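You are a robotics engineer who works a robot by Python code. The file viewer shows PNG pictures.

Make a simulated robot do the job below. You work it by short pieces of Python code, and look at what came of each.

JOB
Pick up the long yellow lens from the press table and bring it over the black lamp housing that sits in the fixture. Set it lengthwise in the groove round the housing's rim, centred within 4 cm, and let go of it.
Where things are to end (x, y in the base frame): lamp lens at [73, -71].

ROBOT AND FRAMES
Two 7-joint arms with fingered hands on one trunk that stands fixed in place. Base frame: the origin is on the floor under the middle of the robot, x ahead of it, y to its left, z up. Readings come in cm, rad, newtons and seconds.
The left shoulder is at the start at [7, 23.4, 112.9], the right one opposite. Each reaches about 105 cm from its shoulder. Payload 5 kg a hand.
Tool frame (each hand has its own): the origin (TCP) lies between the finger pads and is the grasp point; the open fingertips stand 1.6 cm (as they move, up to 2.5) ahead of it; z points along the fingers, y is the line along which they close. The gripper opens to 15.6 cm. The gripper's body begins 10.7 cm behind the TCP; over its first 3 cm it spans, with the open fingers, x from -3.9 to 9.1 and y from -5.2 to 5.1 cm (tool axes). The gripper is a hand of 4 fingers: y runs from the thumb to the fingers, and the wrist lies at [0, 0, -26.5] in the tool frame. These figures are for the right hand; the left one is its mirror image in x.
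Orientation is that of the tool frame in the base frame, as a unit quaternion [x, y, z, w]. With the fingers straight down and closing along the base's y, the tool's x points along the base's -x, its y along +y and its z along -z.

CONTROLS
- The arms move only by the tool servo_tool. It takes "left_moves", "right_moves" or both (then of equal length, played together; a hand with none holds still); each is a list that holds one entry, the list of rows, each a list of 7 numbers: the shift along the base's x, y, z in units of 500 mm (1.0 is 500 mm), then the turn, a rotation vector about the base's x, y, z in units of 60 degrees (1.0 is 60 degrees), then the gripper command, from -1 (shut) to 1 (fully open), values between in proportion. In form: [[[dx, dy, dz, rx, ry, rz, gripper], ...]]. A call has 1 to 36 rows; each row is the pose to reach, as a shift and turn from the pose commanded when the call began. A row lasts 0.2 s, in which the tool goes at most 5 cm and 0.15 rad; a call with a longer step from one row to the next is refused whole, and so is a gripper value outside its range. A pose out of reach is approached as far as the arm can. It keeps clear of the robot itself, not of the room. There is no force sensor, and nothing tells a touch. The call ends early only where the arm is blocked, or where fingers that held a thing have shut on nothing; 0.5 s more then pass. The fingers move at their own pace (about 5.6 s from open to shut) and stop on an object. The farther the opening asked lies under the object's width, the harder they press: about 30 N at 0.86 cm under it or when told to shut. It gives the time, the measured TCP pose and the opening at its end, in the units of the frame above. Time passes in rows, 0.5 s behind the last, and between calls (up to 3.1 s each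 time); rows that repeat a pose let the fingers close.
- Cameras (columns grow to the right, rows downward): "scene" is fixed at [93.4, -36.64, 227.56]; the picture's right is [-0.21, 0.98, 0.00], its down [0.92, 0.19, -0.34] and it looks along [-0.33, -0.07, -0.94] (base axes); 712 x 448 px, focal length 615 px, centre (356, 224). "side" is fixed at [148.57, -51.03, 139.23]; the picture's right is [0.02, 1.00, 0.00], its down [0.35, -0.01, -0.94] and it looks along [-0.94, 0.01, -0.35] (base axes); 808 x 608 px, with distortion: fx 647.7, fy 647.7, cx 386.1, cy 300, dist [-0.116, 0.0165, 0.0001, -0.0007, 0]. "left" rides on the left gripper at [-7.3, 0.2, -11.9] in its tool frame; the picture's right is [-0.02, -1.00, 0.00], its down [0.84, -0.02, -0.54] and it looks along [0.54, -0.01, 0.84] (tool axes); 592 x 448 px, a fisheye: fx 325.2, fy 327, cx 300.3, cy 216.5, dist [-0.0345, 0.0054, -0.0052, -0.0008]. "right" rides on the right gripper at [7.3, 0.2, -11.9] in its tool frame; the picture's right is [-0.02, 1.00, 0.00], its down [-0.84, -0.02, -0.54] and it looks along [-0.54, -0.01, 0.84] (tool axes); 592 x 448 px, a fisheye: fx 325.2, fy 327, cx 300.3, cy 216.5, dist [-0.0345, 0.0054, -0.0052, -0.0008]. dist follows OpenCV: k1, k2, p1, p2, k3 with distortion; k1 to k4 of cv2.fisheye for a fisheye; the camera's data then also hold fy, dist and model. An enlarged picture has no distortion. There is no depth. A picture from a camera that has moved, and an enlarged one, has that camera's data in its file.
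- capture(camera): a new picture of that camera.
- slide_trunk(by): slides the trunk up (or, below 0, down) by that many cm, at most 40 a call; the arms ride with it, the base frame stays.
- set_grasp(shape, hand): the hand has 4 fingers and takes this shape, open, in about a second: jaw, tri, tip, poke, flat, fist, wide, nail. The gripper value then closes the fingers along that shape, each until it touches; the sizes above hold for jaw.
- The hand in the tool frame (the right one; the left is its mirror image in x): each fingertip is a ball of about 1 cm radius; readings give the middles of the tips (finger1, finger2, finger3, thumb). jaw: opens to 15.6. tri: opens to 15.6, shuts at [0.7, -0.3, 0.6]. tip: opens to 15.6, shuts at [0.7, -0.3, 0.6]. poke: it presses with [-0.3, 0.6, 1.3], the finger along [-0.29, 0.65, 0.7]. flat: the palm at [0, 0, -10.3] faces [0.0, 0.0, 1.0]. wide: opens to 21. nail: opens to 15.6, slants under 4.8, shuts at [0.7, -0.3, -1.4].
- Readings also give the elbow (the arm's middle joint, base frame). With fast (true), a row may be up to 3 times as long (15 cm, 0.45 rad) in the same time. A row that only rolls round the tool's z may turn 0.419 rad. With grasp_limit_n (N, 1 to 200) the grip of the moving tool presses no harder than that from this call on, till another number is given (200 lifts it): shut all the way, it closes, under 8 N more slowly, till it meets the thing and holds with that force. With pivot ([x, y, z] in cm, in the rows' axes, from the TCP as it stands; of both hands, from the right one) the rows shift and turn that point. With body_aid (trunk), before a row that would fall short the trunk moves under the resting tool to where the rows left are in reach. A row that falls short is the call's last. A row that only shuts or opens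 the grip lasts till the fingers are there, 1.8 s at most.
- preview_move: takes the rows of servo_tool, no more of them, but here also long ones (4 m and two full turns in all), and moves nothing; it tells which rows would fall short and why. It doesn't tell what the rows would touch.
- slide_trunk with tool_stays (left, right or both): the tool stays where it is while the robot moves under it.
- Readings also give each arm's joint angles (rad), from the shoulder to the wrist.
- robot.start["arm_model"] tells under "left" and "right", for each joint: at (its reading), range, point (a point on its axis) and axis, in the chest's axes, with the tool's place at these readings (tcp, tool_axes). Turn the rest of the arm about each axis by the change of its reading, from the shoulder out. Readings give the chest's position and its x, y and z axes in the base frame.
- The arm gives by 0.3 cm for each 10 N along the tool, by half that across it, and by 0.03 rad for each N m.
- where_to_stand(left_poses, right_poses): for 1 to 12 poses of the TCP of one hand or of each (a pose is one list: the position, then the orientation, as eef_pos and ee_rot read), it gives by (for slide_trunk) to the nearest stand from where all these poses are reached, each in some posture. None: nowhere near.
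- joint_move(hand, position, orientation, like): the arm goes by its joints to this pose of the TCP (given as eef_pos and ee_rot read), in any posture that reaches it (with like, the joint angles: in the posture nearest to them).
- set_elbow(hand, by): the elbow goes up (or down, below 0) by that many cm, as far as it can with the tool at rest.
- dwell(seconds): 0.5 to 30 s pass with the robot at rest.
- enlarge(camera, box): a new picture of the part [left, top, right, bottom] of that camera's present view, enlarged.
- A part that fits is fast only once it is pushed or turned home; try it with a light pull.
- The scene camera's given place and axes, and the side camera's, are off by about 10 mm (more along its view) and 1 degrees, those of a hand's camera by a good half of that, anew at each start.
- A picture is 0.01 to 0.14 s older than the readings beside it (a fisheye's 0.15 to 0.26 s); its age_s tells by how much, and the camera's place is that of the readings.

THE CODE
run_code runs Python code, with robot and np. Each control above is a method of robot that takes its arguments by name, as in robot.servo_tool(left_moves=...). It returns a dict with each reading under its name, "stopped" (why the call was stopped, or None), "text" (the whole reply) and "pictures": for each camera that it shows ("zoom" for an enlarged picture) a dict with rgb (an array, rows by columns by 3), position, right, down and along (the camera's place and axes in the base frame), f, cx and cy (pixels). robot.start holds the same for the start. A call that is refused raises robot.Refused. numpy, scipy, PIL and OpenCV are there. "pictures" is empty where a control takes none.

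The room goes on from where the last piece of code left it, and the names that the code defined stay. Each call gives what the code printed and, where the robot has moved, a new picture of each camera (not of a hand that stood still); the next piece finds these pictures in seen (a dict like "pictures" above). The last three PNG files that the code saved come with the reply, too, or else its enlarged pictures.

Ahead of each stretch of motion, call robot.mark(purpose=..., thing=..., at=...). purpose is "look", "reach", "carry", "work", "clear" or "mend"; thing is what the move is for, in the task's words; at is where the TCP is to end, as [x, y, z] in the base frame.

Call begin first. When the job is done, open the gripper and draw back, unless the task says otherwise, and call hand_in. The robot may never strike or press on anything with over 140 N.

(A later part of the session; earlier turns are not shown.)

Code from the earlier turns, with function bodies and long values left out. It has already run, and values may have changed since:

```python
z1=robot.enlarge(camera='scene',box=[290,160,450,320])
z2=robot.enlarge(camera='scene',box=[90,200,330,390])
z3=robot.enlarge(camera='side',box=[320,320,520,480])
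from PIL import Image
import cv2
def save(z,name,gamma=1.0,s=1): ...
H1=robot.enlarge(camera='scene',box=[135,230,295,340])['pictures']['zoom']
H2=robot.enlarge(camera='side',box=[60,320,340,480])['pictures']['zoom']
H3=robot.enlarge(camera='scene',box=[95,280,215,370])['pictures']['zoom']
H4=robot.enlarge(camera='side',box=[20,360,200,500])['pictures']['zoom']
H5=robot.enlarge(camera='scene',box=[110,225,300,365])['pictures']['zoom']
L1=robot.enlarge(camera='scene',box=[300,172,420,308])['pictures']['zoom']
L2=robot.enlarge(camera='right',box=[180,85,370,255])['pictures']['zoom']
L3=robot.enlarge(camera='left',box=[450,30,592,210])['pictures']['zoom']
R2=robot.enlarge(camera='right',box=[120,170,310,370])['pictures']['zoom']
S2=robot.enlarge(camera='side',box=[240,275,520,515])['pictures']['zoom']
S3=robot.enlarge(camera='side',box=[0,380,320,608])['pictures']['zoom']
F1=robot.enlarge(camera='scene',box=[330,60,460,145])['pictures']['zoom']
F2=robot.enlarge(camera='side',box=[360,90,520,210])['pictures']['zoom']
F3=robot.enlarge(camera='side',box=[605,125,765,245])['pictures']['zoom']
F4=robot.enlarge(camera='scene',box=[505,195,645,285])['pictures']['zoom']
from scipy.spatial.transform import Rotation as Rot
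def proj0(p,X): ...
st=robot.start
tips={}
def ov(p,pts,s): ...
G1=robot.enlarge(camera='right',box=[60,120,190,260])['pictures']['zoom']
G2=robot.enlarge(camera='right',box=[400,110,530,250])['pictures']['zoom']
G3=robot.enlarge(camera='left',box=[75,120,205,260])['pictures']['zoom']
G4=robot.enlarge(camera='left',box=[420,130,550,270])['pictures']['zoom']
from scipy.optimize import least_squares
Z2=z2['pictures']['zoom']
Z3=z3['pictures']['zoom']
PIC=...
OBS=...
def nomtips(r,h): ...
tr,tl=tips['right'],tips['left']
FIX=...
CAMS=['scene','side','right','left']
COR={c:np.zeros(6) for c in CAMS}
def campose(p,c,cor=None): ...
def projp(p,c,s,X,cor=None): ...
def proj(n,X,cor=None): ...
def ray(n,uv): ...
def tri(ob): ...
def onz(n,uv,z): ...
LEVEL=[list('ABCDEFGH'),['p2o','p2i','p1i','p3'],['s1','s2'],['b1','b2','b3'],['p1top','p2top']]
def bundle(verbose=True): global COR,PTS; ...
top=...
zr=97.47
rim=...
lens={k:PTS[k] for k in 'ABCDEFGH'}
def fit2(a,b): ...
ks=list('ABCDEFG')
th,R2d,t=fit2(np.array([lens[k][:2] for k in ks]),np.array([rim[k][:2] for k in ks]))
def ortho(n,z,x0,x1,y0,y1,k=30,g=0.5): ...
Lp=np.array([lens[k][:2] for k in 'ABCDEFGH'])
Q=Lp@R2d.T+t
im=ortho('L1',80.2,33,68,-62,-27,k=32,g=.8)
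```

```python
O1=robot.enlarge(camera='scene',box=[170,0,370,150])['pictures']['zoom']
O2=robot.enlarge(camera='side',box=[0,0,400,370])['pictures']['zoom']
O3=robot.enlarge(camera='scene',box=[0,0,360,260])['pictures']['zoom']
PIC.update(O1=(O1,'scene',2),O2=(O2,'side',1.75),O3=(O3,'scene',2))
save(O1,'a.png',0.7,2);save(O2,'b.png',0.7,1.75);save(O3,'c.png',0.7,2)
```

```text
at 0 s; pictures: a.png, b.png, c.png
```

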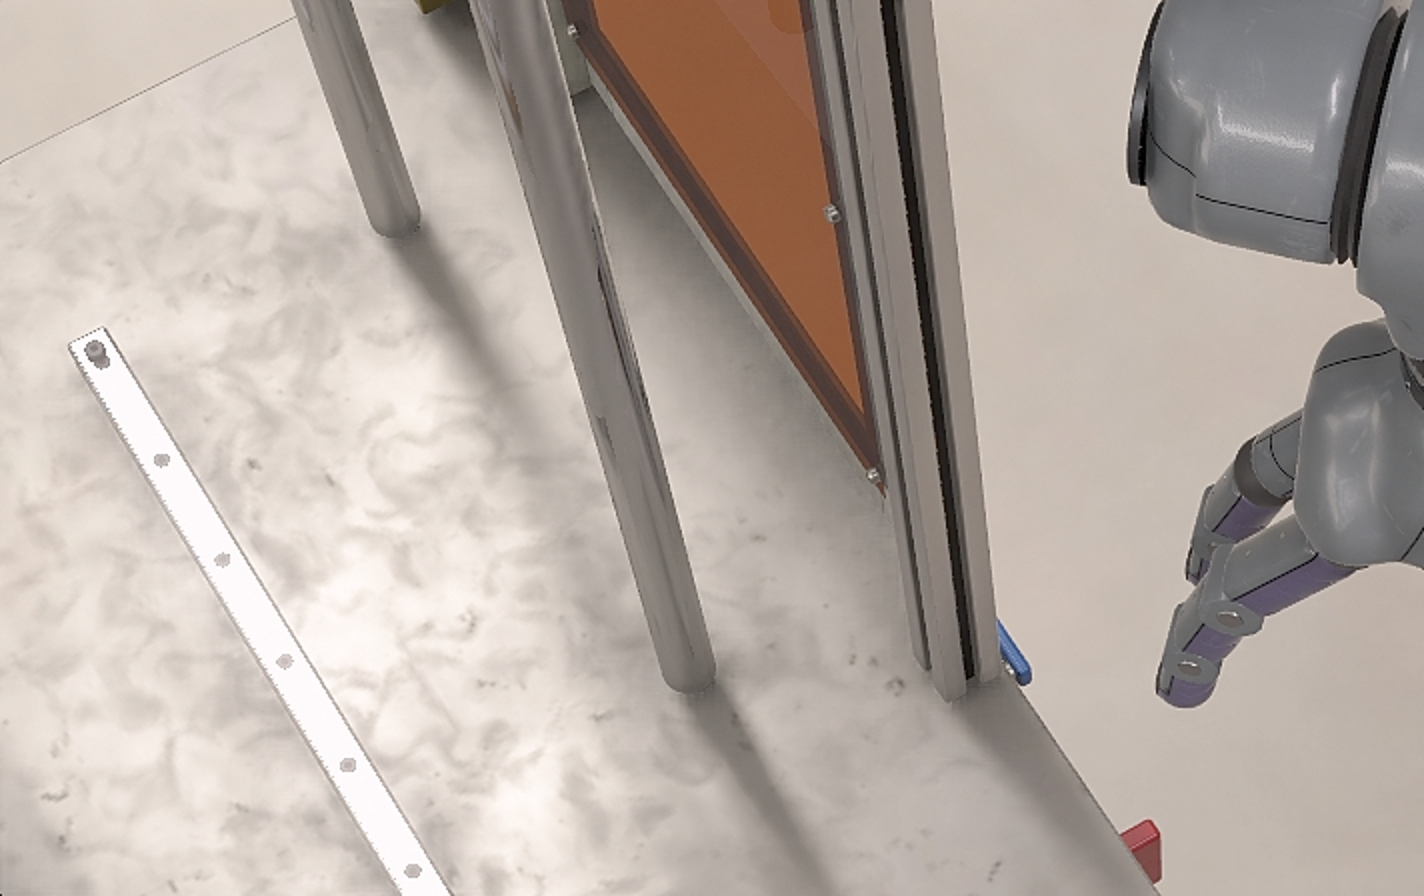

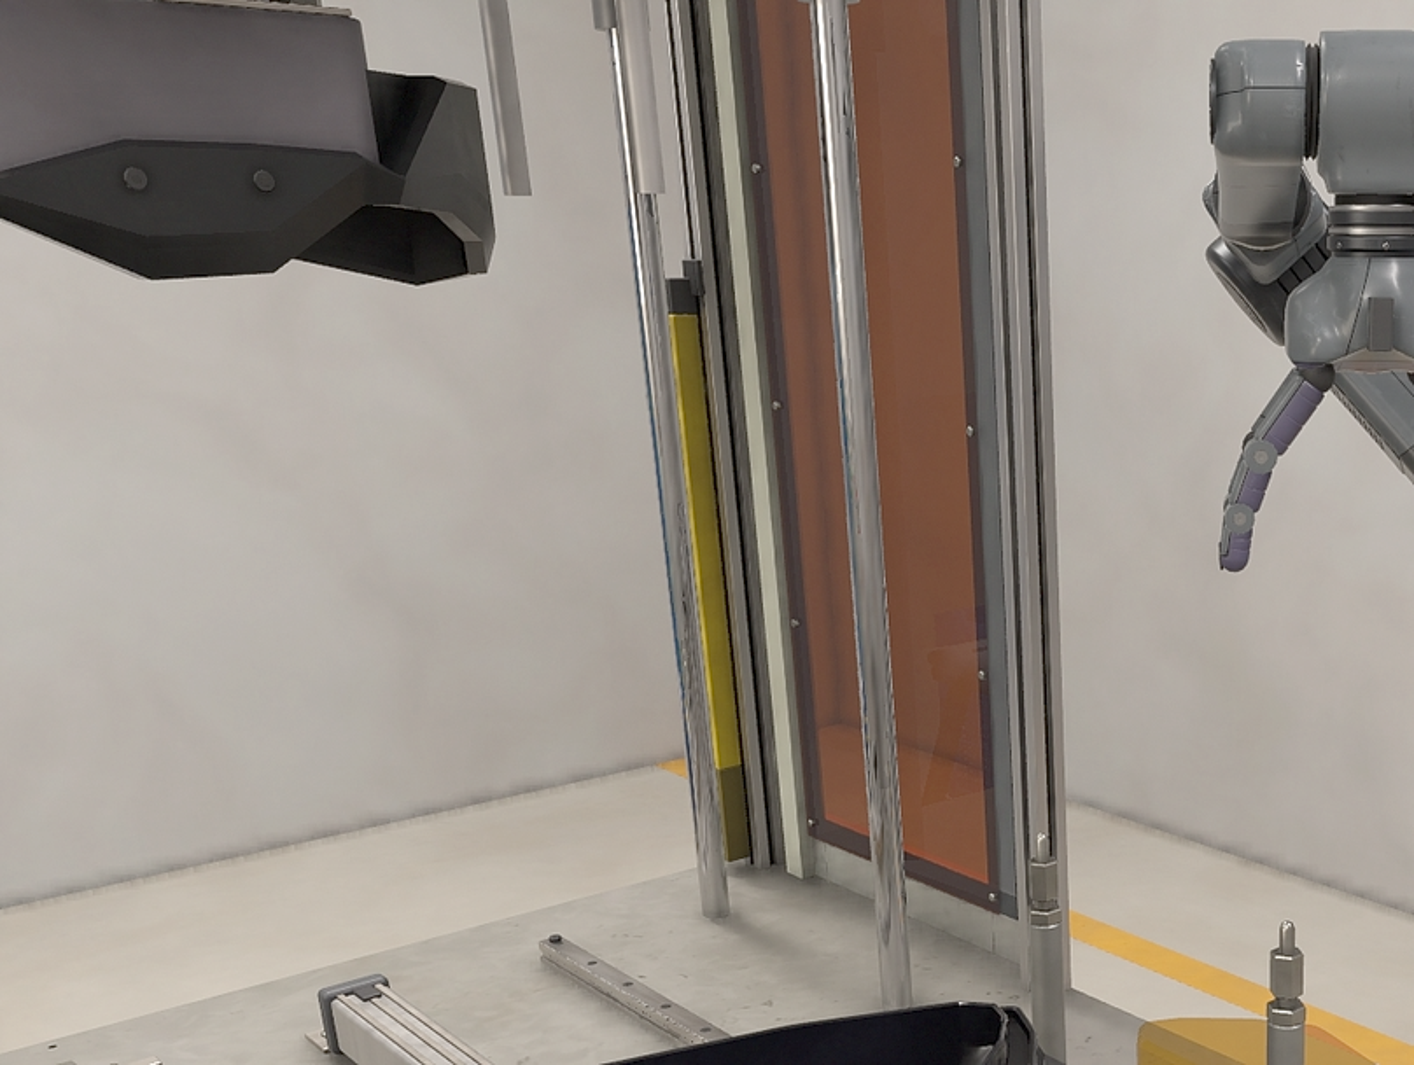

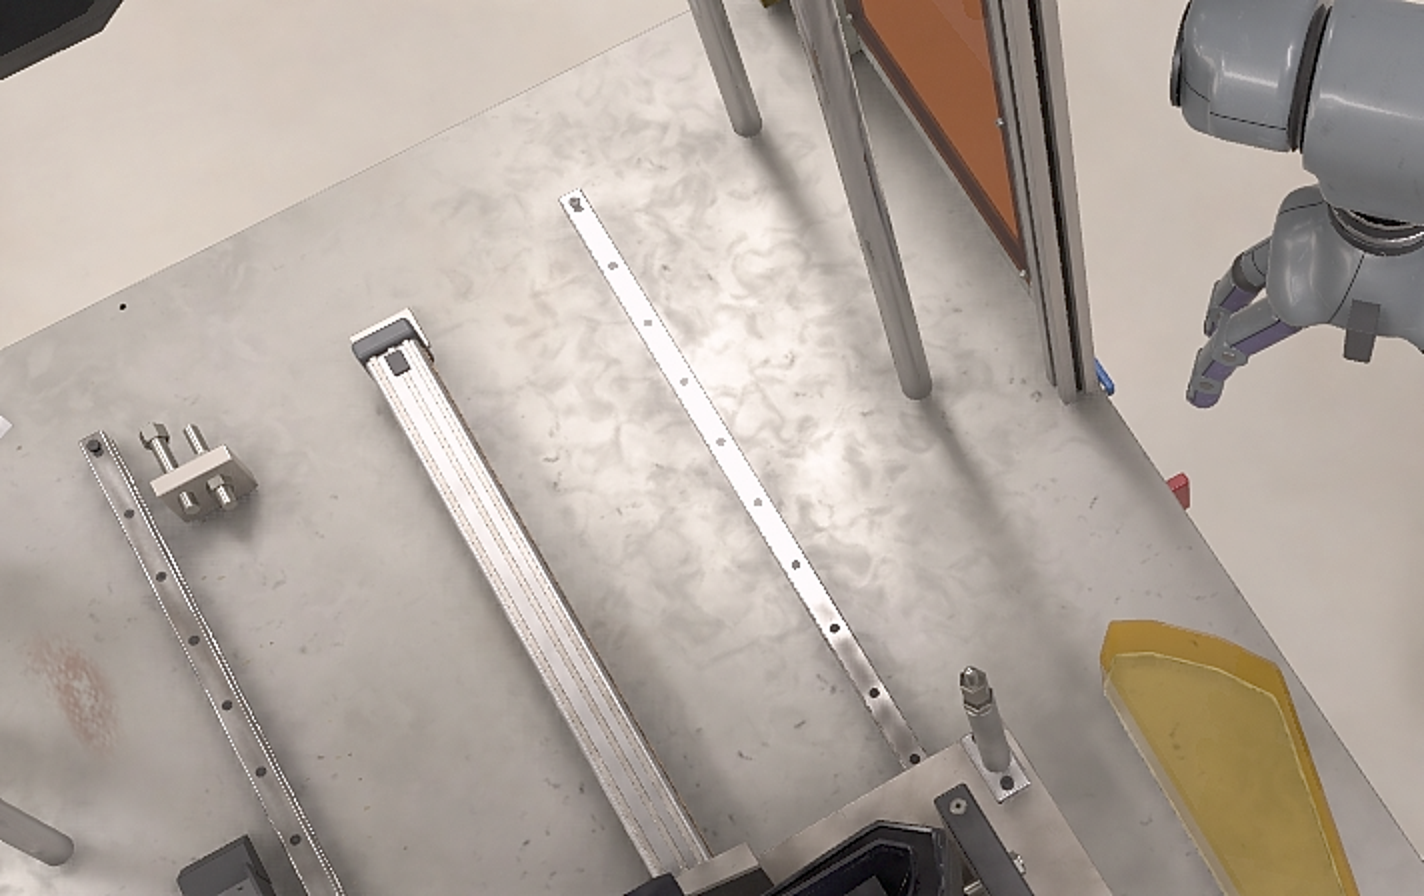

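```python
for nm,uv in dict(post_a=(948,702),post_b=(1002,678),post_c=(917,660),col1=(691,672),col2=(397,218)).items(): print(nm,onz('O1',uv,80).round(1))
print('col3',onz('O3',(57,850),80).round(1))
print('screw',tri({'O1':(872,476),'O2':(993,897)}), tri({'O1':(95,350),'O2':(555,937)}))
print('upper tool',tri({'O3':(100,33),'O2':(275,272)}))
# offset polygon fit
def offs(P,d):
    n=len(P);out=[]
    area=0.5*sum(P[i][0]*P[(i+1)%n][1]-P[i][1]*P[(i+1)%n][0] for i in range(n));sg=np.sign(area)
    for i in range(n):
        e1=P[i]-P[i-1];e2=P[(i+1)%n]-P[i]
        n1=sg*np.array([e1[1],-e1[0]])/np.linalg.norm(e1);n2=sg*np.array([e2[1],-e2[0]])/np.linalg.norm(e2)
        out.append(P[i]+d*(n1+n2)/(1+n1@n2))
    return np.array(out)
RM=np.array([rim[k][:2] for k in ks])
for d in (0.6,0.7,0.75,0.8,0.9):
    Lo=offs(Lp,d)[:7];th,R2d,t=fit2(Lo,RM);print(d,np.degrees(th),t,np.sqrt(((Lo@R2d.T+t-RM)**2).mean()))
Lo=offs(Lp,.7)[:7];th,R2d,t=fit2(Lo,RM);print((Lo@R2d.T+t-RM).round(2))
Q=Lp@R2d.T+t
M=cv2.moments(Lp.astype(np.float32));cen=np.array([M['m10'],M['m01']])/M['m00'];print('centroid',cen,R2d@cen+t)
for k in ['iA','iB','iE','i1','i2','i3','k1','k2','oG','oE','oA','oB']:
    print(k,round(cv2.pointPolygonTest(Q.astype(np.float32),tuple(PTS[k][:2]),True),2))
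aAH=np.degrees(np.arctan2(*(Lp[7]-Lp[0])[::-1]));aEF=np.degrees(np.arctan2(*(Lp[5]-Lp[4])[::-1]));yaw0=(aAH+aEF)/2;print(aAH,aEF,yaw0)
ax=np.array([np.cos(np.radians(yaw0)),np.sin(np.radians(yaw0))]);ay=np.array([-ax[1],ax[0]])
print(((Lp-cen)@np.stack([ax,ay],1)).round(2))
def Rtool(yaw,tilt):
    a=np.array([np.cos(np.radians(yaw)),np.sin(np.radians(yaw)),0]);u=np.array([0,0,1.]);s,c=np.sin(np.radians(tilt)),np.cos(np.radians(tilt))
    z=s*a-c*u;x=-c*a-s*u;return Rot.from_matrix(np.stack([x,np.cross(z,x),z],1))
for tl_ in (0,10,15,20,25,30):
    g=[*cen,85.5,*Rtool(yaw0,tl_).as_quat()];c2=R2d@cen+t
    p=[*c2,102,*Rtool(yaw0+np.degrees(th),tl_).as_quat()];p2=list(p);p2[2]=114
    print(tl_,robot.where_to_stand(right_poses=[[float(v) for v in q] for q in (g,p,p2)])['text'])
```

```text
post_a [ 19.  -65.3  80. ]
post_b [ 17.3 -63.2  80. ]
post_c [ 17.3 -67.1  80. ]
col1 [ 20.2 -76.8  80. ]
col2 [  0.4 -96.5  80. ]
col3 [  70.1 -127.1   80. ]
screw [ 12.24029704 -69.9883825   86.27665439] [  11.78351987 -106.84602087   82.48742588]
upper tool [  37.71850071 -107.43609701  135.92488094]
0.6 -84.54776562367482 [112.54706363 -19.25221863] 0.1942310245540928
0.7 -84.62776404635255 [112.60800089 -19.34982722] 0.1525335356022124
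0.75 -84.66737266224098 [112.63806653 -19.39837106] 0.1421145760753017
0.8 -84.70672421040632 [112.6678672  -19.44674312] 0.14107085724744542
0.9 -84.78466590388939 [112.72668447 -19.5429774 ] 0.1662425648030197
[[ 0.16  0.08]
 [ 0.09  0.01]
 [ 0.26  0.06]
 [-0.27 -0.13]
 [-0.12 -0.18]
 [-0.14  0.23]
 [ 0.02 -0.06]]
centroid [ 48.53227699 -44.26474481] [ 73.08156827 -71.81324939]
iA 0.62
iB 0.69
iE 0.78
i1 1.23
i2 2.96
i3 0.75
k1 0.57
k2 0.63
oG -0.99
oE -0.75
oA -0.95
oB -0.96
42.99318102532435 30.92446318308588 36.95882210420511
[[-13.23  -5.46]
 [-15.44  -3.84]
 [-14.5   -1.22]
 [-11.3    2.71]
 [ -7.82   5.57]
 [ 13.     3.37]
 [ 17.89   0.72]
 [ 15.93  -2.37]]
0 by: None
10 by: None
15 by: None
20 by: 20.0
25 by: 20.0
30 by: 10.0
at 0 s; pictures: scene, side
```

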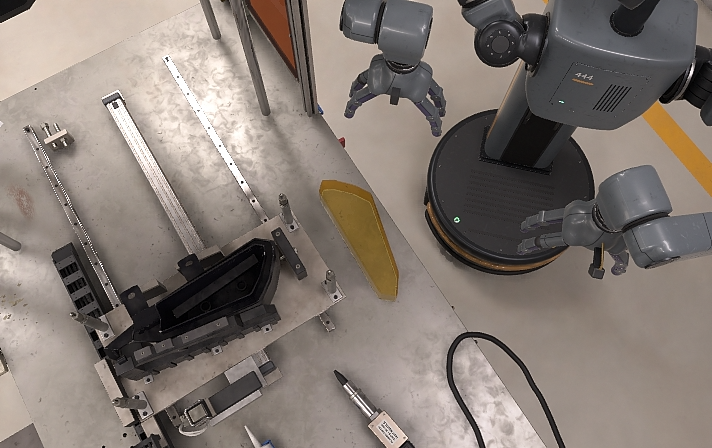

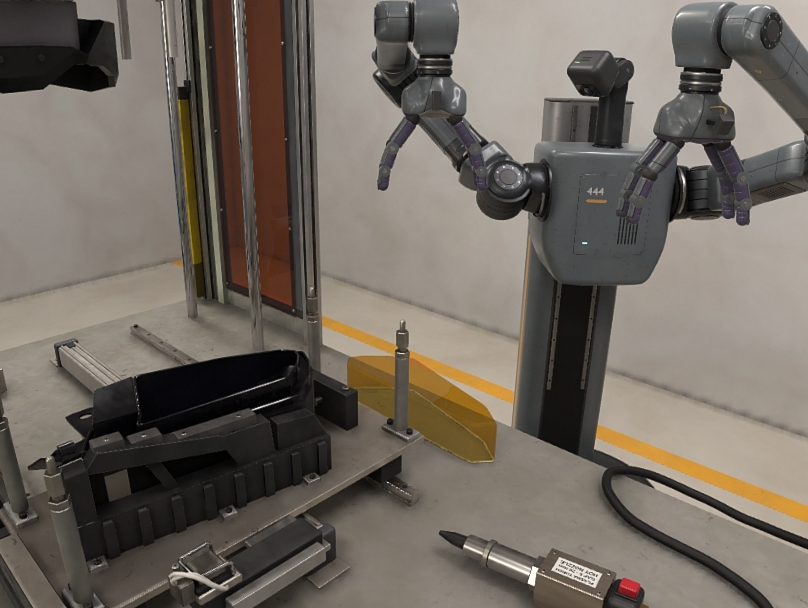

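```python
AM=st['arm_model']['right']
def fk(q,chest=np.array([0.03,0.05,112.9])):
    R=np.eye(3);tt=np.zeros(3);pts=[]
    for i in range(7):
        p=np.array(AM['point'][i]);a=np.array(AM['axis'][i]);a/=np.linalg.norm(a)
        pts.append(R@p+tt)
        Ri=Rot.from_rotvec(a*(q[i]-AM['at'][i])).as_matrix()
        tt=tt+R@(p-Ri@p);R=R@Ri
    return np.array(pts)+chest,R@np.array(AM['tcp'])+tt+chest,R@np.array(AM['tool_axes']).T
def rows_for(poses,p0,R0):
    return [[float(v) for v in [*((np.array(p)-p0)/50),*((R*R0.inv()).as_rotvec()/np.radians(60)),g]] for p,R,g in poses]
p0=np.array(st['right_eef_pos']);R0=Rot.from_quat(st['right_ee_rot'])
yaw1=yaw0+np.degrees(th)
for tl_ in (20,25,30):
  for sh in (-1,):
    g2=cen+sh*ax;c2=R2d@g2+t
    P=[([*g2,97],Rtool(yaw0,tl_),1),([*g2,85.5],Rtool(yaw0,tl_),1),([*g2,113],Rtool(yaw0,tl_),1),([*c2,112],Rtool(yaw1,tl_),1),([*c2,102],Rtool(yaw1,tl_),1)]
    r=robot.preview_move(right_moves=[rows_for(P,p0,R0)])
    print(tl_,sh,r['text'],r.keys())
```

```text
20 -1 every row is in reach
right fingertips at the last pose, as now bent (base frame): [[77.6, -63.8, 100.8], [80.4, -66.8, 102.3], [67.6, -78.5, 102.3], [64.8, -75.5, 100.8]] dict_keys(['stopped', 'text', 'every row is in reach', 'right fingertips at the last pose, as now bent (base frame)', 'pictures'])
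25 -1 every row is in reach
right fingertips at the last pose, as now bent (base frame): [[77.7, -63.8, 100.6], [80.4, -66.8, 102.5], [67.5, -78.5, 102.5], [64.9, -75.6, 100.6]] dict_keys(['stopped', 'text', 'every row is in reach', 'right fingertips at the last pose, as now bent (base frame)', 'pictures'])
30 -1 every row is in reach
right fingertips at the last pose, as now bent (base frame): [[77.8, -63.9, 100.5], [80.4, -66.8, 102.7], [67.5, -78.5, 102.7], [64.9, -75.7, 100.5]] dict_keys(['stopped', 'text', 'every row is in reach', 'right fingertips at the last pose, as now bent (base frame)', 'pictures'])
at 0 s; pictures: scene, side
```

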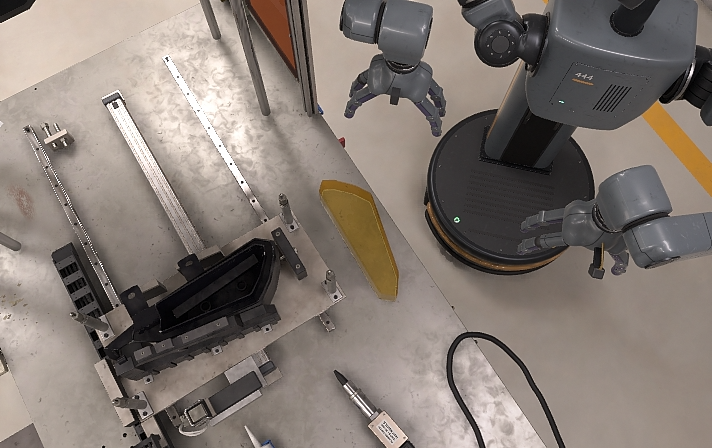

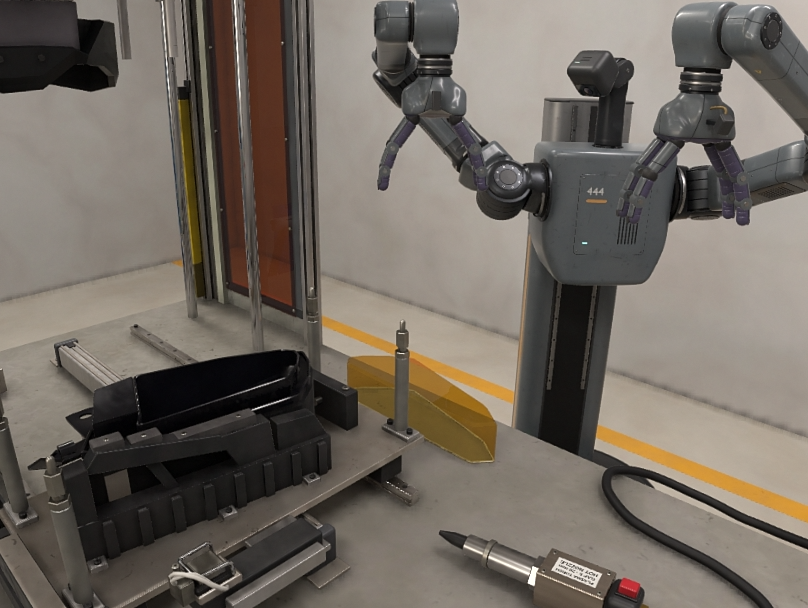

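```python
from scipy.spatial.transform import Slerp
rng=np.array(AM['range'])
def ik(q,p,R):
    q=np.array(q,float);q0=q.copy()
    def f(x):
        _,tc,Rt=fk(x);return np.r_[(tc-p),30*Rot.from_matrix(Rt@R.as_matrix().T).as_rotvec(),0.3*(x-q0)]
    s=least_squares(f,np.clip(q,rng[:,0]+1e-3,rng[:,1]-1e-3),bounds=(rng[:,0],rng[:,1]));return s.x,np.linalg.norm(s.fun[:6])
POST=np.array([17.3,-65.2])
def clr(q,chest=np.array([0.03,0.05,112.9])):
    pts,_,_=fk(q,chest);seg=np.vstack([np.linspace(pts[i],pts[i+1],12) for i in range(1,5)])
    return np.linalg.norm(seg[:,:2]-POST,axis=1).min(),pts[3]
TILT=24
g2=cen-1*ax+0.35*ay;c2=R2d@g2+t
W=[(p0,R0),(np.r_[g2,97],Rtool(yaw0,TILT)),(np.r_[g2,85.5],Rtool(yaw0,TILT)),(np.r_[g2,113],Rtool(yaw0,TILT)),(np.r_[c2,112],Rtool(yaw1,TILT)),(np.r_[c2,102],Rtool(yaw1,TILT))]
q=np.array(st['right_joint angles'])
for (pa,Ra),(pb,Rb) in zip(W[:-1],W[1:]):
    sl=Slerp([0,1],Rot.concatenate([Ra,Rb]))
    for i,s in enumerate(np.linspace(0,1,13)[1:]):
        q,e=ik(q,pa+(pb-pa)*s,sl(s))
        if i%3==2: c,el=clr(q);print(q.round(2),round(e,2),round(c,1),el.round(1))
    print()
```

```text
[ 0.74  2.38 -0.45  2.02 -0.82  1.59  1.44] 0.0 16.7 [ -7.1 -48.7 133. ]
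[ 0.79  2.28 -0.59  2.06 -0.91  1.42  1.28] 0.0 14.0 [ -6.3 -51.2 129.9]
[ 0.84  2.19 -0.76  2.06 -0.97  1.26  1.09] 0.0 11.3 [ -5.1 -53.3 127.1]
[ 0.86  2.09 -0.93  2.02 -1.    1.1   0.86] 0.0 8.6 [ -3.3 -55.1 124.3]

[ 0.85  2.08 -0.99  2.03 -1.02  1.04  0.84] 0.0 8.5 [ -3.  -55.2 124.1]
[ 0.83  2.07 -1.04  2.04 -1.04  0.98  0.83] 0.0 8.3 [ -2.5 -55.5 123.8]
[ 0.82  2.05 -1.08  2.04 -1.07  0.92  0.82] 0.0 8.1 [ -1.9 -55.8 123.4]
[ 0.79  2.03 -1.13  2.03 -1.09  0.86  0.81] 0.0 7.7 [ -1.1 -56.2 122.9]

[ 0.84  2.08 -1.02  2.03 -1.03  1.    0.84] 0.0 8.4 [ -2.7 -55.4 123.9]
[ 0.87  2.1  -0.88  2.   -0.98  1.15  0.87] 0.0 8.7 [ -3.4 -55.  124.5]
[ 0.86  2.09 -0.73  1.94 -0.94  1.3   0.91] 0.0 8.7 [ -3.1 -54.9 124.9]
[ 0.79  2.06 -0.53  1.84 -0.9   1.44  0.95] 0.0 8.6 [ -1.8 -55.1 125.5]

[ 0.52  2.06 -0.36  1.67 -0.98  1.34  1.22] 0.0 6.9 [  2.  -54.9 127.8]
[ 0.16  2.14 -0.17  1.47 -0.98  1.22  1.48] 0.0 7.4 [  7.3 -53.2 131.7]
[-0.23  2.28 -0.05  1.17 -0.88  1.16  1.72] 0.0 12.3 [ 15.3 -50.1 134.3]
[-0.69  2.43  0.03  0.67 -0.69  1.24  1.9 ] 0.0 20.7 [ 26.5 -46.2 131.3]

[-0.68  2.41  0.03  0.73 -0.7   1.19  1.92] 0.0 20.1 [ 26.1 -46.7 131.1]
[-0.68  2.39  0.02  0.78 -0.72  1.14  1.94] 0.0 19.6 [ 25.8 -47.2 130.8]
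[-0.69  2.38  0.01  0.82 -0.73  1.1   1.96] 0.0 19.3 [ 25.7 -47.6 130.4]
[-0.7   2.36  0.01  0.85 -0.74  1.05  1.98] 0.0 19.0 [ 25.7 -47.9 129.9]
at 0 s; pictures: none, as the robot has not moved
```

```python
CH=np.array([0.03,0.05,112.9])
def frames(q):
    R=np.eye(3);tt=np.zeros(3);F=[]
    for i in range(7):
        p=np.array(AM['point'][i]);a=np.array(AM['axis'][i]);a/=np.linalg.norm(a)
        Ri=Rot.from_rotvec(a*(q[i]-AM['at'][i])).as_matrix()
        tt=tt+R@(p-Ri@p);R=R@Ri;F.append((R,tt))
    return F
def clr(q,chest=CH):
    F=frames(q);T=lambda i,p:F[i][0]@np.array(p)+F[i][1]+chest
    pts=[T(1,AM['point'][1]),T(2,AM['point'][3]),T(3,[-7.6,-47.7,25.8]),T(4,[33.6,-48.3,33.1]),T(4,AM['point'][5])]
    seg=np.vstack([np.linspace(pts[i],pts[i+1],20) for i in range(4)])
    return np.linalg.norm(seg[:,:2]-POST,axis=1).min(),pts[1]
def ik2(q,p,R,q2):
    def f(x):
        _,tc,Rt=fk(x);return np.r_[(tc-p),30*Rot.from_matrix(Rt@R.as_matrix().T).as_rotvec(),30*(x[1]-q2)]
    s=least_squares(f,np.clip(q,rng[:,0]+1e-3,rng[:,1]-1e-3),bounds=(rng[:,0],rng[:,1]));return s.x,np.linalg.norm(s.fun)
qs=np.array(st['right_joint angles']);print('start',clr(qs))
for q2 in (2.2,2.3,2.4,2.48,2.55):
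    q=qs.copy();print('q2',q2)
    for (pa,Ra),(pb,Rb) in zip(W[:-1],W[1:]):
        sl=Slerp([0,1],Rot.concatenate([Ra,Rb]));cs=[]
        for i,s in enumerate(np.linspace(0,1,9)[1:]):
            q,e=ik2(q,pa+(pb-pa)*s,sl(s),q2);cs.append(clr(q)[0])
        print('  ',q.round(2),round(e,2),np.round(cs,1),clr(q)[1].round(1))
```

```text
start (np.float64(17.211914959804652), array([ -7.57570102, -45.47191493, 136.15786267]))
q2 2.2
   [ 0.67  2.2  -0.84  2.03 -0.85  0.99  0.76] 0.0 [13.3 12.7 12.  11.3 10.5  9.8  9.1  8.4] [ -2.8 -53.1 128.9]
   [ 0.37  2.2  -0.9   2.07 -0.76  0.66  0.6 ] 0.0 [8.4 8.4 8.4 8.4 8.4 8.5 8.5 8.5] [  2.1 -53.2 131. ]
   [ 0.68  2.2  -0.52  1.86 -0.77  1.34  0.86] 0.0 [8.5 8.4 8.4 8.4 8.5 8.6 8.6 8.7] [ -3.  -52.7 129.7]
   [-0.94  2.2   1.01  0.61 -1.51  1.46  1.98] 0.0 [ 8.1  7.8  7.8  8.2  8.8  9.9 11.5 14.6] [ 26.6 -50.1 125. ]
   [-0.8   2.2   0.44  0.81 -1.15  1.19  2.06] 0.0 [14.3 14.1 13.9 13.8 13.7 13.6 13.5 13.5] [ 24.7 -50.9 126. ]
q2 2.3
   [ 0.54  2.3  -0.8   2.05 -0.71  0.91  0.67] 0.0 [14.4 13.8 13.1 12.3 11.6 10.8 10.1  9.6] [ -2.1 -51.1 132.7]
   [ 0.23  2.3  -0.86  2.1  -0.54  0.58  0.44] 0.0 [ 9.6  9.6  9.7  9.7  9.8  9.9  9.9 10. ] [  4.2 -51.1 134.4]
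   [ 0.61  2.3  -0.53  1.87 -0.67  1.28  0.78] 0.0 [9.8 9.7 9.6 9.6 9.6 9.6 9.7 9.8] [ -3.4 -50.6 132.7]
   [-0.77  2.3   0.47  0.63 -1.09  1.34  1.96] 0.0 [ 9.2  9.   9.1  9.6 10.5 11.7 13.5 16.3] [ 26.2 -48.5 128.4]
   [-0.73  2.3   0.16  0.84 -0.9   1.1   2.02] 0.0 [16.1 16.  15.9 15.8 15.8 15.8 15.8 15.8] [ 25.3 -49.1 128.6]
q2 2.4
   [ 0.43  2.4  -0.79  2.07 -0.55  0.84  0.55] 0.0 [15.5 14.8 14.1 13.4 12.7 12.  11.4 10.9] [ -1.  -48.7 136. ]
   [ 0.12  2.4  -0.84  2.14 -0.3   0.51  0.25] 0.0 [11.  11.1 11.1 11.2 11.3 11.5 11.7 11.8] [  6.3 -48.8 137.3]
   [ 0.55  2.4  -0.55  1.89 -0.56  1.23  0.7 ] 0.0 [11.4 11.2 11.  10.9 10.8 10.8 10.9 10.9] [ -3.6 -48.3 135.4]
   [-0.7   2.4   0.11  0.66 -0.76  1.26  1.91] 0.0 [10.5 10.4 10.7 11.3 12.3 13.8 15.8 18.6] [ 26.4 -46.8 130.8]
   [-0.7   2.4  -0.07  0.87 -0.66  1.03  1.96] 0.0 [18.5 18.5 18.4 18.4 18.4 18.4 18.4 18.4] [ 26.1 -47.2 130.6]
q2 2.48
   [ 0.35  2.48 -0.78  2.09 -0.42  0.8   0.45] 0.0 [16.4 15.7 15.  14.3 13.6 12.9 12.4 12.1] [ 1.000e-01 -4.670e+01  1.384e+02]
   [ 0.04  2.48 -0.83  2.17 -0.09  0.48  0.07] 0.0 [12.2 12.3 12.5 12.6 12.8 13.  13.3 13.5] [  8.1 -46.8 139.2]
   [ 0.51  2.48 -0.57  1.9  -0.47  1.19  0.63] 0.0 [12.9 12.5 12.2 12.  11.9 11.9 11.9 11.9] [ -3.5 -46.3 137.5]
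   [-0.68  2.48 -0.11  0.69 -0.54  1.21  1.86] 0.0 [11.5 11.6 12.  12.8 14.  15.6 17.8 20.7] [ 26.8 -45.2 132.3]
   [-0.69  2.48 -0.22  0.9  -0.46  0.98  1.9 ] 0.0 [20.6 20.6 20.6 20.6 20.6 20.6 20.7 20.8] [ 26.9 -45.5 131.9]
q2 2.55
   [ 0.29  2.55 -0.79  2.11 -0.3   0.77  0.35] 0.0 [17.1 16.4 15.7 15.  14.4 13.8 13.4 13.3] [  1.2 -44.8 140.3]
   [-0.02  2.55 -0.82  2.2   0.1   0.47 -0.09] 0.0 [13.4 13.5 13.7 13.9 14.2 14.5 14.8 15.2] [  9.8 -44.9 140.7]
   [ 0.47  2.55 -0.59  1.92 -0.38  1.16  0.57] 0.0 [14.4 13.7 13.4 13.1 12.9 12.8 12.8 12.8] [ -3.2 -44.4 139.3]
   [-0.67  2.55 -0.28  0.73 -0.35  1.17  1.81] 0.0 [12.5 12.7 13.2 14.1 15.4 17.2 19.6 22.7] [ 27.3 -43.6 133.4]
   [-0.7   2.55 -0.35  0.92 -0.3   0.95  1.83] 0.0 [22.6 22.6 22.6 22.6 22.7 22.7 22.8 22.9] [ 27.7 -43.8 132.8]
at 0 s; pictures: none, as the robot has not moved
```

```python
Rg=Rtool(yaw0,22)
sl=Slerp([0,1],Rot.concatenate([R0,Rg]))
for pm,Rm in (((43,-42,106),sl(.5)),((45,-42,103),Rtool(yaw0*.85,12)),((46,-42.5,101),Rtool(yaw0*.9,16)),((47.5,-44.6,95),Rg)):
    q=qs.copy();out=[]
    for q2 in (2.5,2.4,2.3,2.2,2.1,2.0,1.9,1.8,1.7):
        q,e=ik2(q,np.array(pm),Rm,q2);out.append(round(clr(q)[0],1))
    print(pm,out)
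```

```text
(43, -42, 106) [np.float64(15.6), np.float64(14.3), np.float64(13.0), np.float64(11.8), np.float64(10.6), np.float64(9.6), np.float64(8.6), np.float64(7.7), np.float64(6.8)]
(45, -42, 103) [np.float64(15.5), np.float64(14.1), np.float64(12.6), np.float64(11.4), np.float64(10.2), np.float64(9.1), np.float64(8.2), np.float64(7.3), np.float64(6.5)]
(46, -42.5, 101) [np.float64(14.7), np.float64(13.2), np.float64(11.9), np.float64(10.6), np.float64(9.5), np.float64(8.5), np.float64(7.6), np.float64(6.7), np.float64(6.3)]
(47.5, -44.6, 95) [np.float64(12.9), np.float64(11.3), np.float64(9.9), np.float64(8.7), np.float64(7.6), np.float64(6.8), np.float64(6.0), np.float64(5.6), np.float64(5.3)]
at 0 s; pictures: none, as the robot has not moved
```

```python
CMD={'p':p0.copy(),'R':R0,'g':1.0}
def gv(w): return 2*w/15.6-1
def ease(n):
    s=np.arange(1,n+1)/n;return s*s*(3-2*s)
def line(p,R=None,g=None,n=10):
    R=CMD['R'] if R is None else R;g=CMD['g'] if g is None else g
    sl=Slerp([0,1],Rot.concatenate([CMD['R'],R]))
    return [(CMD['p']+(np.array(p)-CMD['p'])*s,sl(min(s,1)),CMD['g']+(g-CMD['g'])*s) for s in ease(n)]
def show(r):
    print('stopped',r['stopped'])
    for k in r:
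        if k.startswith('right_') or k in('time_s','chest position'): print(k,r[k])
    print('post clearance',clr(np.array(r['right_joint angles']),np.array(r['chest position']))[0])
def go(P,**kw):
    global last
    r=robot.servo_tool(right_moves=[rows_for(P,CMD['p'],CMD['R'])],**kw)
    CMD.update(p=np.array(P[-1][0],float),R=P[-1][1],g=P[-1][2]);last=r;show(r)
    if r['stopped']: print(r['text'])
    return r
robot.mark(purpose='reach',thing='lamp lens',at=[47.5,-44.6,85.5])
r=go(line((45,-42,103),Rtool(yaw0*.85,12),gv(13),n=10))
```

```text
stopped None
time_s 2.5
right_eef_pos [45.14, -41.91, 103.03]
right_ee_rot [-0.269, 0.957, 0.029, 0.101]
right_width 12.96
right_shape jaw
right_fingertips [[2.16, 7.47, 0.58], [-2.24, 7.52, 0.66], [-2.23, -7.49, 0.63], [2.14, -7.55, 0.64]]
right_joint angles [0.707, 2.065, -0.557, 2.021, -1.07, 1.398, 1.176]
right_elbow [-0.62, -55.17, 126.1]
chest position [0.05, 0.04, 112.88]
post clearance 9.847554326097256
at 2 s; pictures: scene, right, side
```

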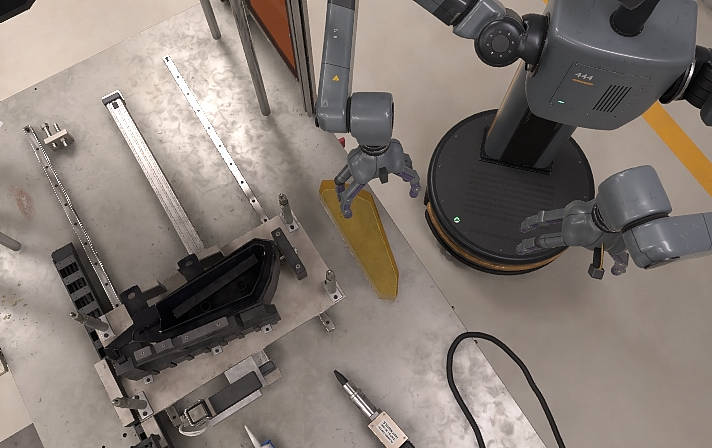

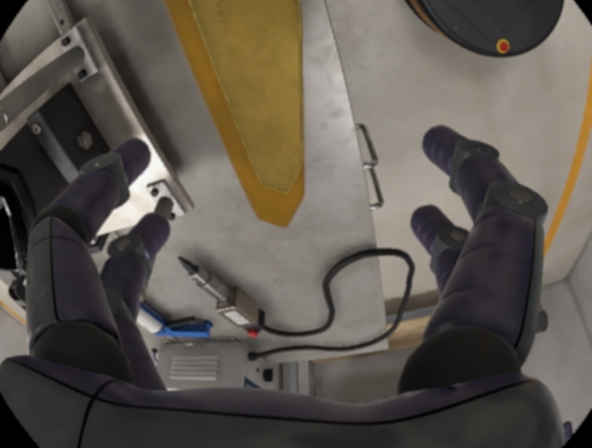

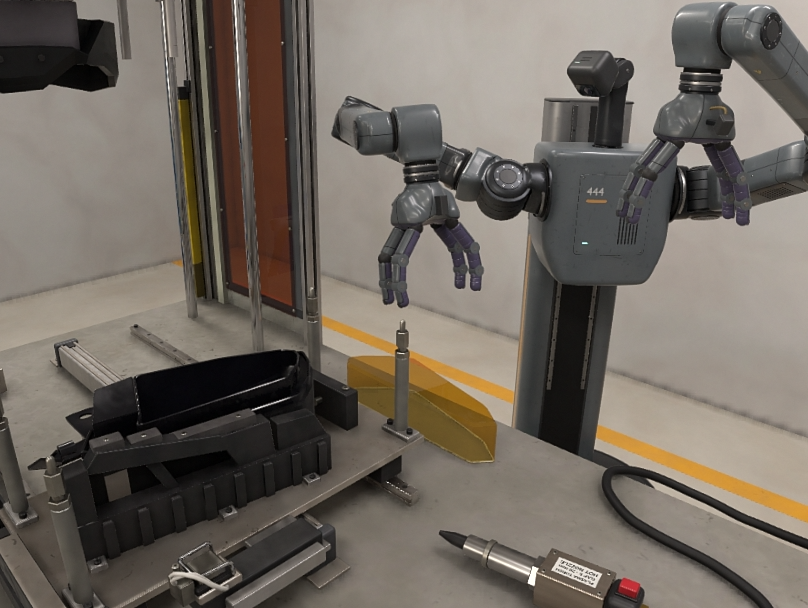

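```python
def sim(q,Wp,n=12,pr=True):
    q=np.array(q);mn=99
    for (pa,Ra),(pb,Rb) in zip(Wp[:-1],Wp[1:]):
        pa=np.array(pa,float);pb=np.array(pb,float)
        sl=Slerp([0,1],Rot.concatenate([Ra,Rb]));cs=[]
        for s in np.linspace(0,1,n+1)[1:]:
            q,e=ik(q,pa+(pb-pa)*s,sl(s));cs.append(clr(q)[0])
        mn=min(mn,min(cs))
        if pr: print(q.round(2),round(e,2),round(min(cs),1),clr(q)[1].round(1))
    return q,mn
sim(qs,[(p0,R0),(CMD['p'],CMD['R'])],20)
r1=last
K1=robot.enlarge(camera='right',box=[130,80,340,250])['pictures']['zoom'];PIC['K1']=(K1,'right',2)
K2=robot.enlarge(camera='side',box=[360,220,510,330])['pictures']['zoom'];PIC['K2']=(K2,'side',1.5)
K3=robot.enlarge(camera='scene',box=[320,140,450,230])['pictures']['zoom'];PIC['K3']=(K3,'scene',1.5)
def draw(n,pts=(),balls=(),polys=(),g=0.7,name=None):
    p,c,s=PIC[n];a=((p['rgb']/255.)**g*255).astype(np.uint8);a=cv2.resize(a,None,fx=s,fy=s,interpolation=cv2.INTER_CUBIC)
    for X in pts:
        u,d=proj(n,X)
        if d>0 and abs(u).max()<5000: cv2.drawMarker(a,(int(u[0]),int(u[1])),(255,0,0),cv2.MARKER_CROSS,12,1)
    for X in balls:
        u,d=proj(n,X);cv2.circle(a,(int(u[0]),int(u[1])),int(p['f']*s/d),(255,0,0),1)
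    for P,col in polys:
        P=np.array(P);P=np.vstack([np.linspace(P[i],P[(i+1)%len(P)],30) for i in range(len(P))])
        u,d=proj(n,P)
        for i in range(len(P)-1):
            if d[i]>1 and d[i+1]>1 and i%2==0: cv2.line(a,tuple(np.int32(u[i])),tuple(np.int32(u[i+1])),col,1)
    Image.fromarray(a).save(name or n+'.png')
tp=nomtips(r1,'right')
draw('K1',[PTS[k] for k in ('F','G','H','p2o','p2i')]);draw('K2',[PTS['p2top']],tp);draw('K3',[],tp)
```

```text
[ 0.65  2.14 -0.55  2.03 -1.01  1.34  1.13] 0.0 10.7 [ -1.2 -53.9 128.5]
at 2 s; pictures: K1.png, K2.png, K3.png
```

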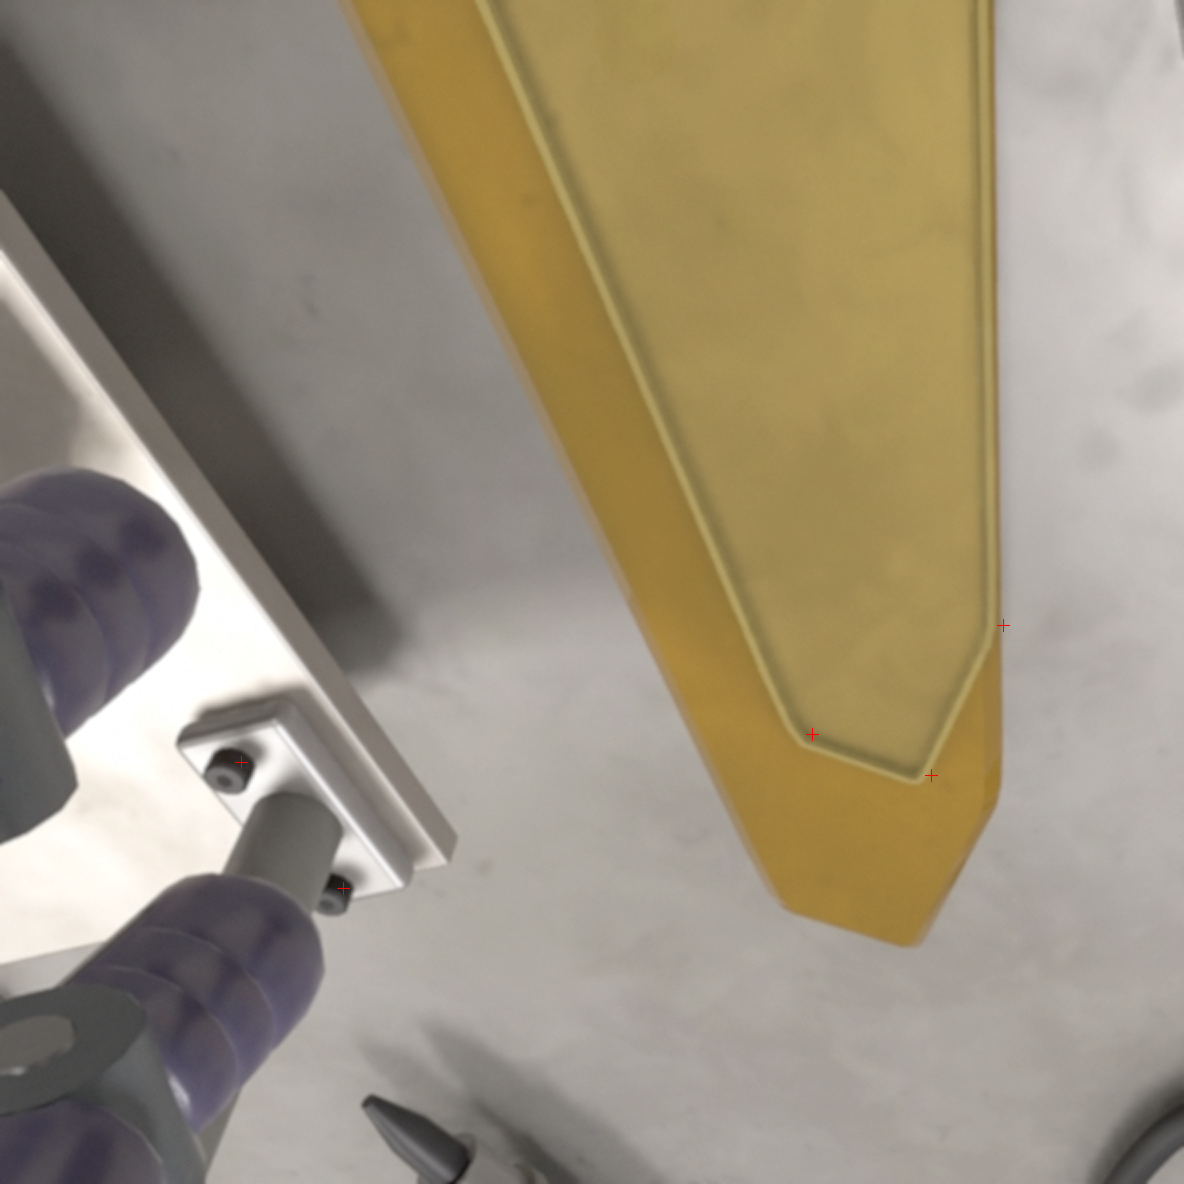

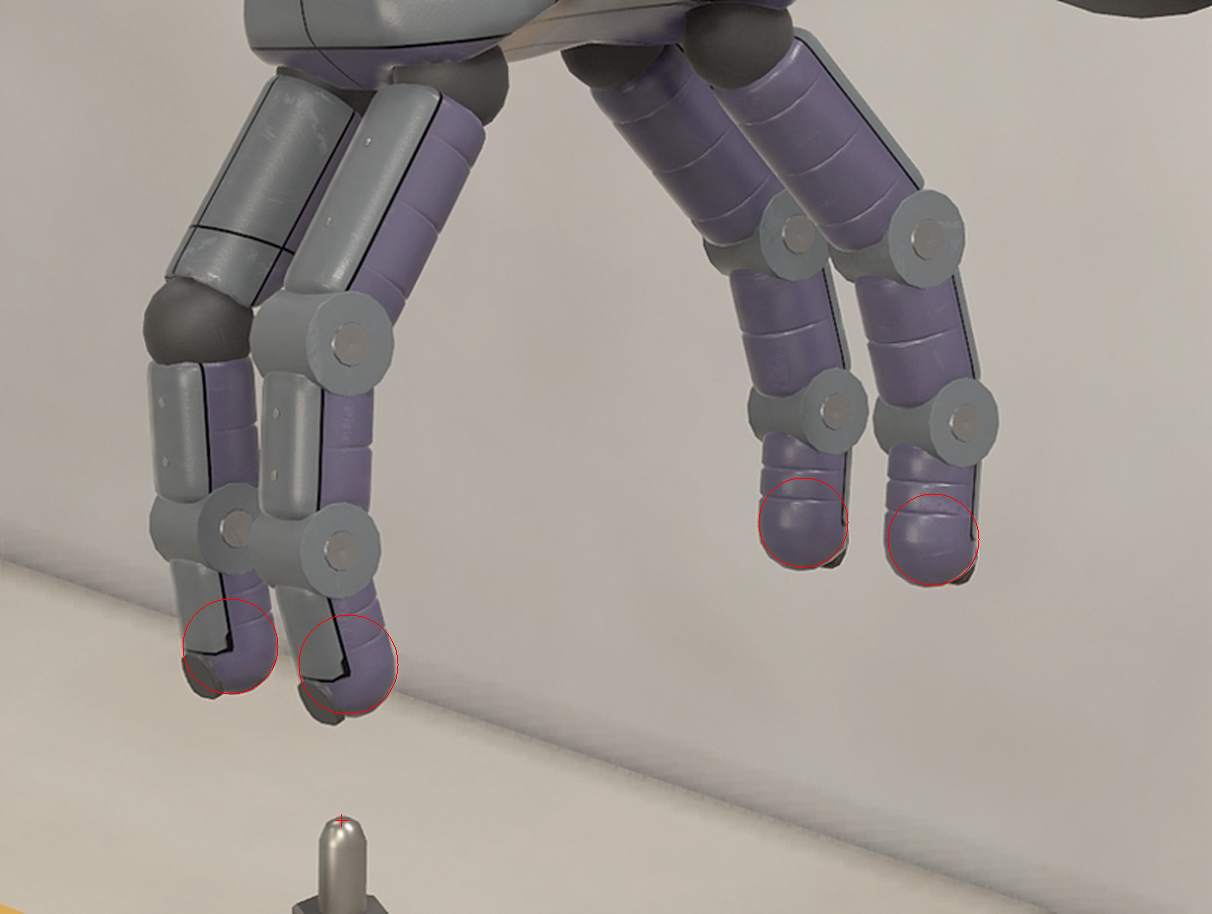

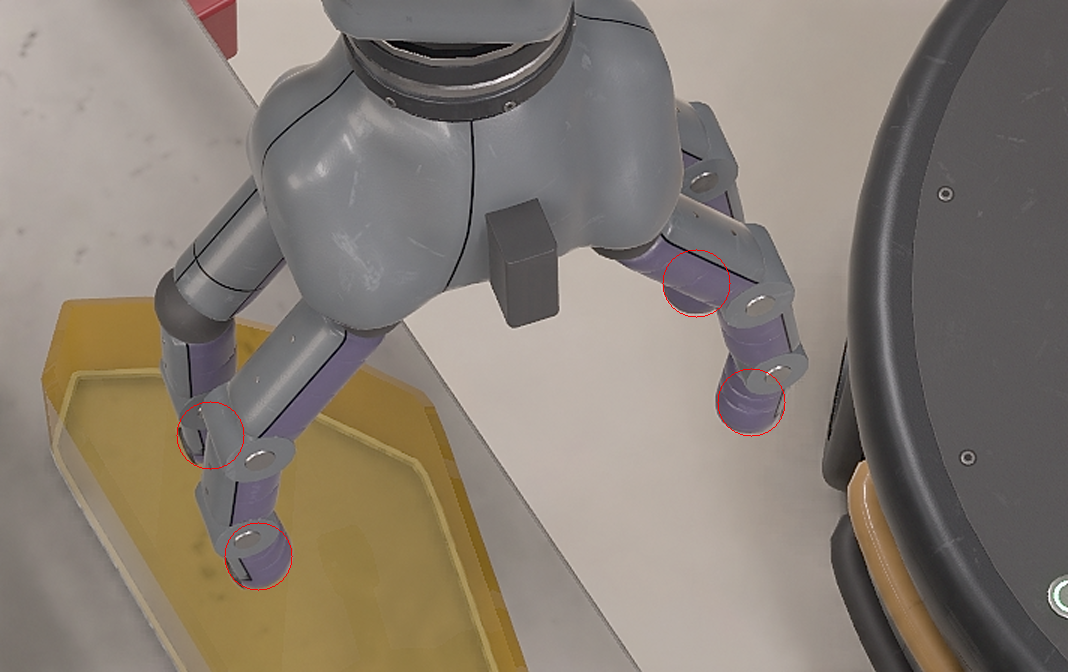

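```python
TILT=22
Rg=Rtool(yaw0,TILT);Rp=Rtool(yaw1,TILT)
g2=cen-0.7*ax+0.35*ay;c2=R2d@g2+t;print(g2,c2)
qn=np.array(last['right_joint angles'])
ppre=np.r_[g2,93.5]
qpre,e=ik2(qn,ppre,Rg,2.50);print(qpre.round(3),e)
for s in np.linspace(0,1,7):
    q=qn+(qpre-qn)*s;_,tc,Rt=fk(q);print(tc.round(1),round(clr(q)[0],1))
print('straight lift')
sim(qpre,[(ppre,Rg),(np.r_[g2,84.8],Rg),(np.r_[g2,113],Rg),(np.r_[c2,112],Rp),(np.r_[c2,102],Rp)])
print('lift drifting forward')
for dx,dy,dyaw in ((5,3,0),(6,6,-10),(8,8,-10),(4,3,-8)):
    print(dx,dy,dyaw)
    sim(qpre,[(ppre,Rg),(np.r_[g2,84.8],Rg),(np.r_[g2,89],Rg),(np.r_[g2+[dx,dy],113],Rtool(yaw0+dyaw,TILT)),(np.r_[60,-50,114],Rtool(-15,TILT)),(np.r_[c2,112],Rp),(np.r_[c2,102],Rp)])
```

```text
[ 47.7624952 -44.4059397] [ 72.86892208 -71.0600684 ]
[ 0.232  2.5   -0.769  2.111 -0.366  0.713  0.398] 5.133556176457021e-12
[ 45.1 -41.9 103.1] 9.9
[ 45.1 -40.8 101.2] 10.3
[ 45.4 -40.2  99.5] 10.8
[ 45.8 -40.2  97.9] 11.3
[ 46.5 -40.8  96.4] 11.9
[ 47.2 -42.2  94.9] 12.5
[ 47.8 -44.4  93.5] 13.2
straight lift
[ 0.1   2.37 -0.8   2.11 -0.42  0.53  0.37] 0.0 11.6 [  6.9 -49.6 136.5]
[ 0.43  2.57 -0.56  1.9  -0.38  1.18  0.58] 0.0 12.1 [ -2.3 -43.9 140. ]
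[-0.74  2.57 -0.34  0.64 -0.23  1.23  1.77] 0.01 13.3 [ 28.8 -43.3 132.1]
[-0.75  2.54 -0.33  0.85 -0.27  1.01  1.81] 0.0 23.0 [ 28.5 -44.2 131.6]
lift drifting forward
5 3 0
[ 0.1   2.37 -0.8   2.11 -0.42  0.53  0.37] 0.0 11.6 [  6.9 -49.6 136.5]
[ 0.17  2.43 -0.79  2.12 -0.4   0.62  0.38] 0.0 11.7 [  5.  -47.9 138.1]
[ 0.26  2.57 -0.43  1.84 -0.33  1.12  0.63] 0.0 13.0 [  2.4 -43.6 141.4]
[ 0.07  2.57 -0.3   1.63 -0.6   1.04  1.62] 0.0 16.4 [  8.1 -43.2 142. ]
[-0.74  2.54 -0.26  0.62 -0.32  1.25  1.79] 0.0 17.6 [ 28.6 -44.  131.7]
[-0.74  2.5  -0.26  0.83 -0.36  1.03  1.84] 0.0 21.9 [ 28.1 -45.  131.1]
6 6 -10
[ 0.1   2.37 -0.8   2.11 -0.42  0.53  0.37] 0.0 11.6 [  6.9 -49.6 136.5]
[ 0.17  2.43 -0.79  2.12 -0.4   0.62  0.38] 0.0 11.7 [  5.  -47.9 138.1]
[ 0.27  2.57 -0.35  1.9  -0.4   1.06  0.92] 0.0 13.3 [  2.4 -43.4 141.6]
[ 0.07  2.57 -0.3   1.63 -0.6   1.04  1.62] 0.0 17.6 [  8.1 -43.2 142. ]
[-0.74  2.54 -0.26  0.62 -0.32  1.25  1.79] 0.0 17.6 [ 28.6 -44.  131.7]
[-0.74  2.5  -0.26  0.83 -0.36  1.03  1.84] 0.0 21.9 [ 28.1 -45.  131.1]
8 8 -10
[ 0.1   2.37 -0.8   2.11 -0.42  0.53  0.37] 0.0 11.6 [  6.9 -49.6 136.5]
[ 0.17  2.43 -0.79  2.12 -0.4   0.62  0.38] 0.0 11.7 [  5.  -47.9 138.1]
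[ 0.2   2.57 -0.27  1.87 -0.4   1.04  0.96] 0.0 13.3 [  4.5 -43.2 142. ]
[ 0.07  2.57 -0.3   1.63 -0.6   1.04  1.62] 0.0 17.7 [  8.1 -43.2 142. ]
[-0.74  2.54 -0.26  0.62 -0.32  1.25  1.79] 0.0 17.6 [ 28.6 -44.  131.7]
[-0.74  2.5  -0.26  0.83 -0.36  1.03  1.84] 0.0 21.9 [ 28.1 -45.  131.1]
4 3 -8
[ 0.1   2.37 -0.8   2.11 -0.42  0.53  0.37] 0.0 11.6 [  6.9 -49.6 136.5]
[ 0.17  2.43 -0.79  2.12 -0.4   0.62  0.38] 0.0 11.7 [  5.  -47.9 138.1]
[ 0.33  2.57 -0.44  1.9  -0.4   1.09  0.81] 0.0 13.1 [  0.6 -43.6 141. ]
[ 0.07  2.57 -0.3   1.63 -0.6   1.04  1.62] 0.0 16.5 [  8.1 -43.2 142. ]
[-0.74  2.54 -0.26  0.62 -0.32  1.25  1.79] 0.0 17.6 [ 28.6 -44.  131.7]
[-0.74  2.5  -0.26  0.83 -0.36  1.03  1.84] 0.0 21.9 [ 28.1 -45.  131.1]
at 2 s; pictures: none, as the robot has not moved
```

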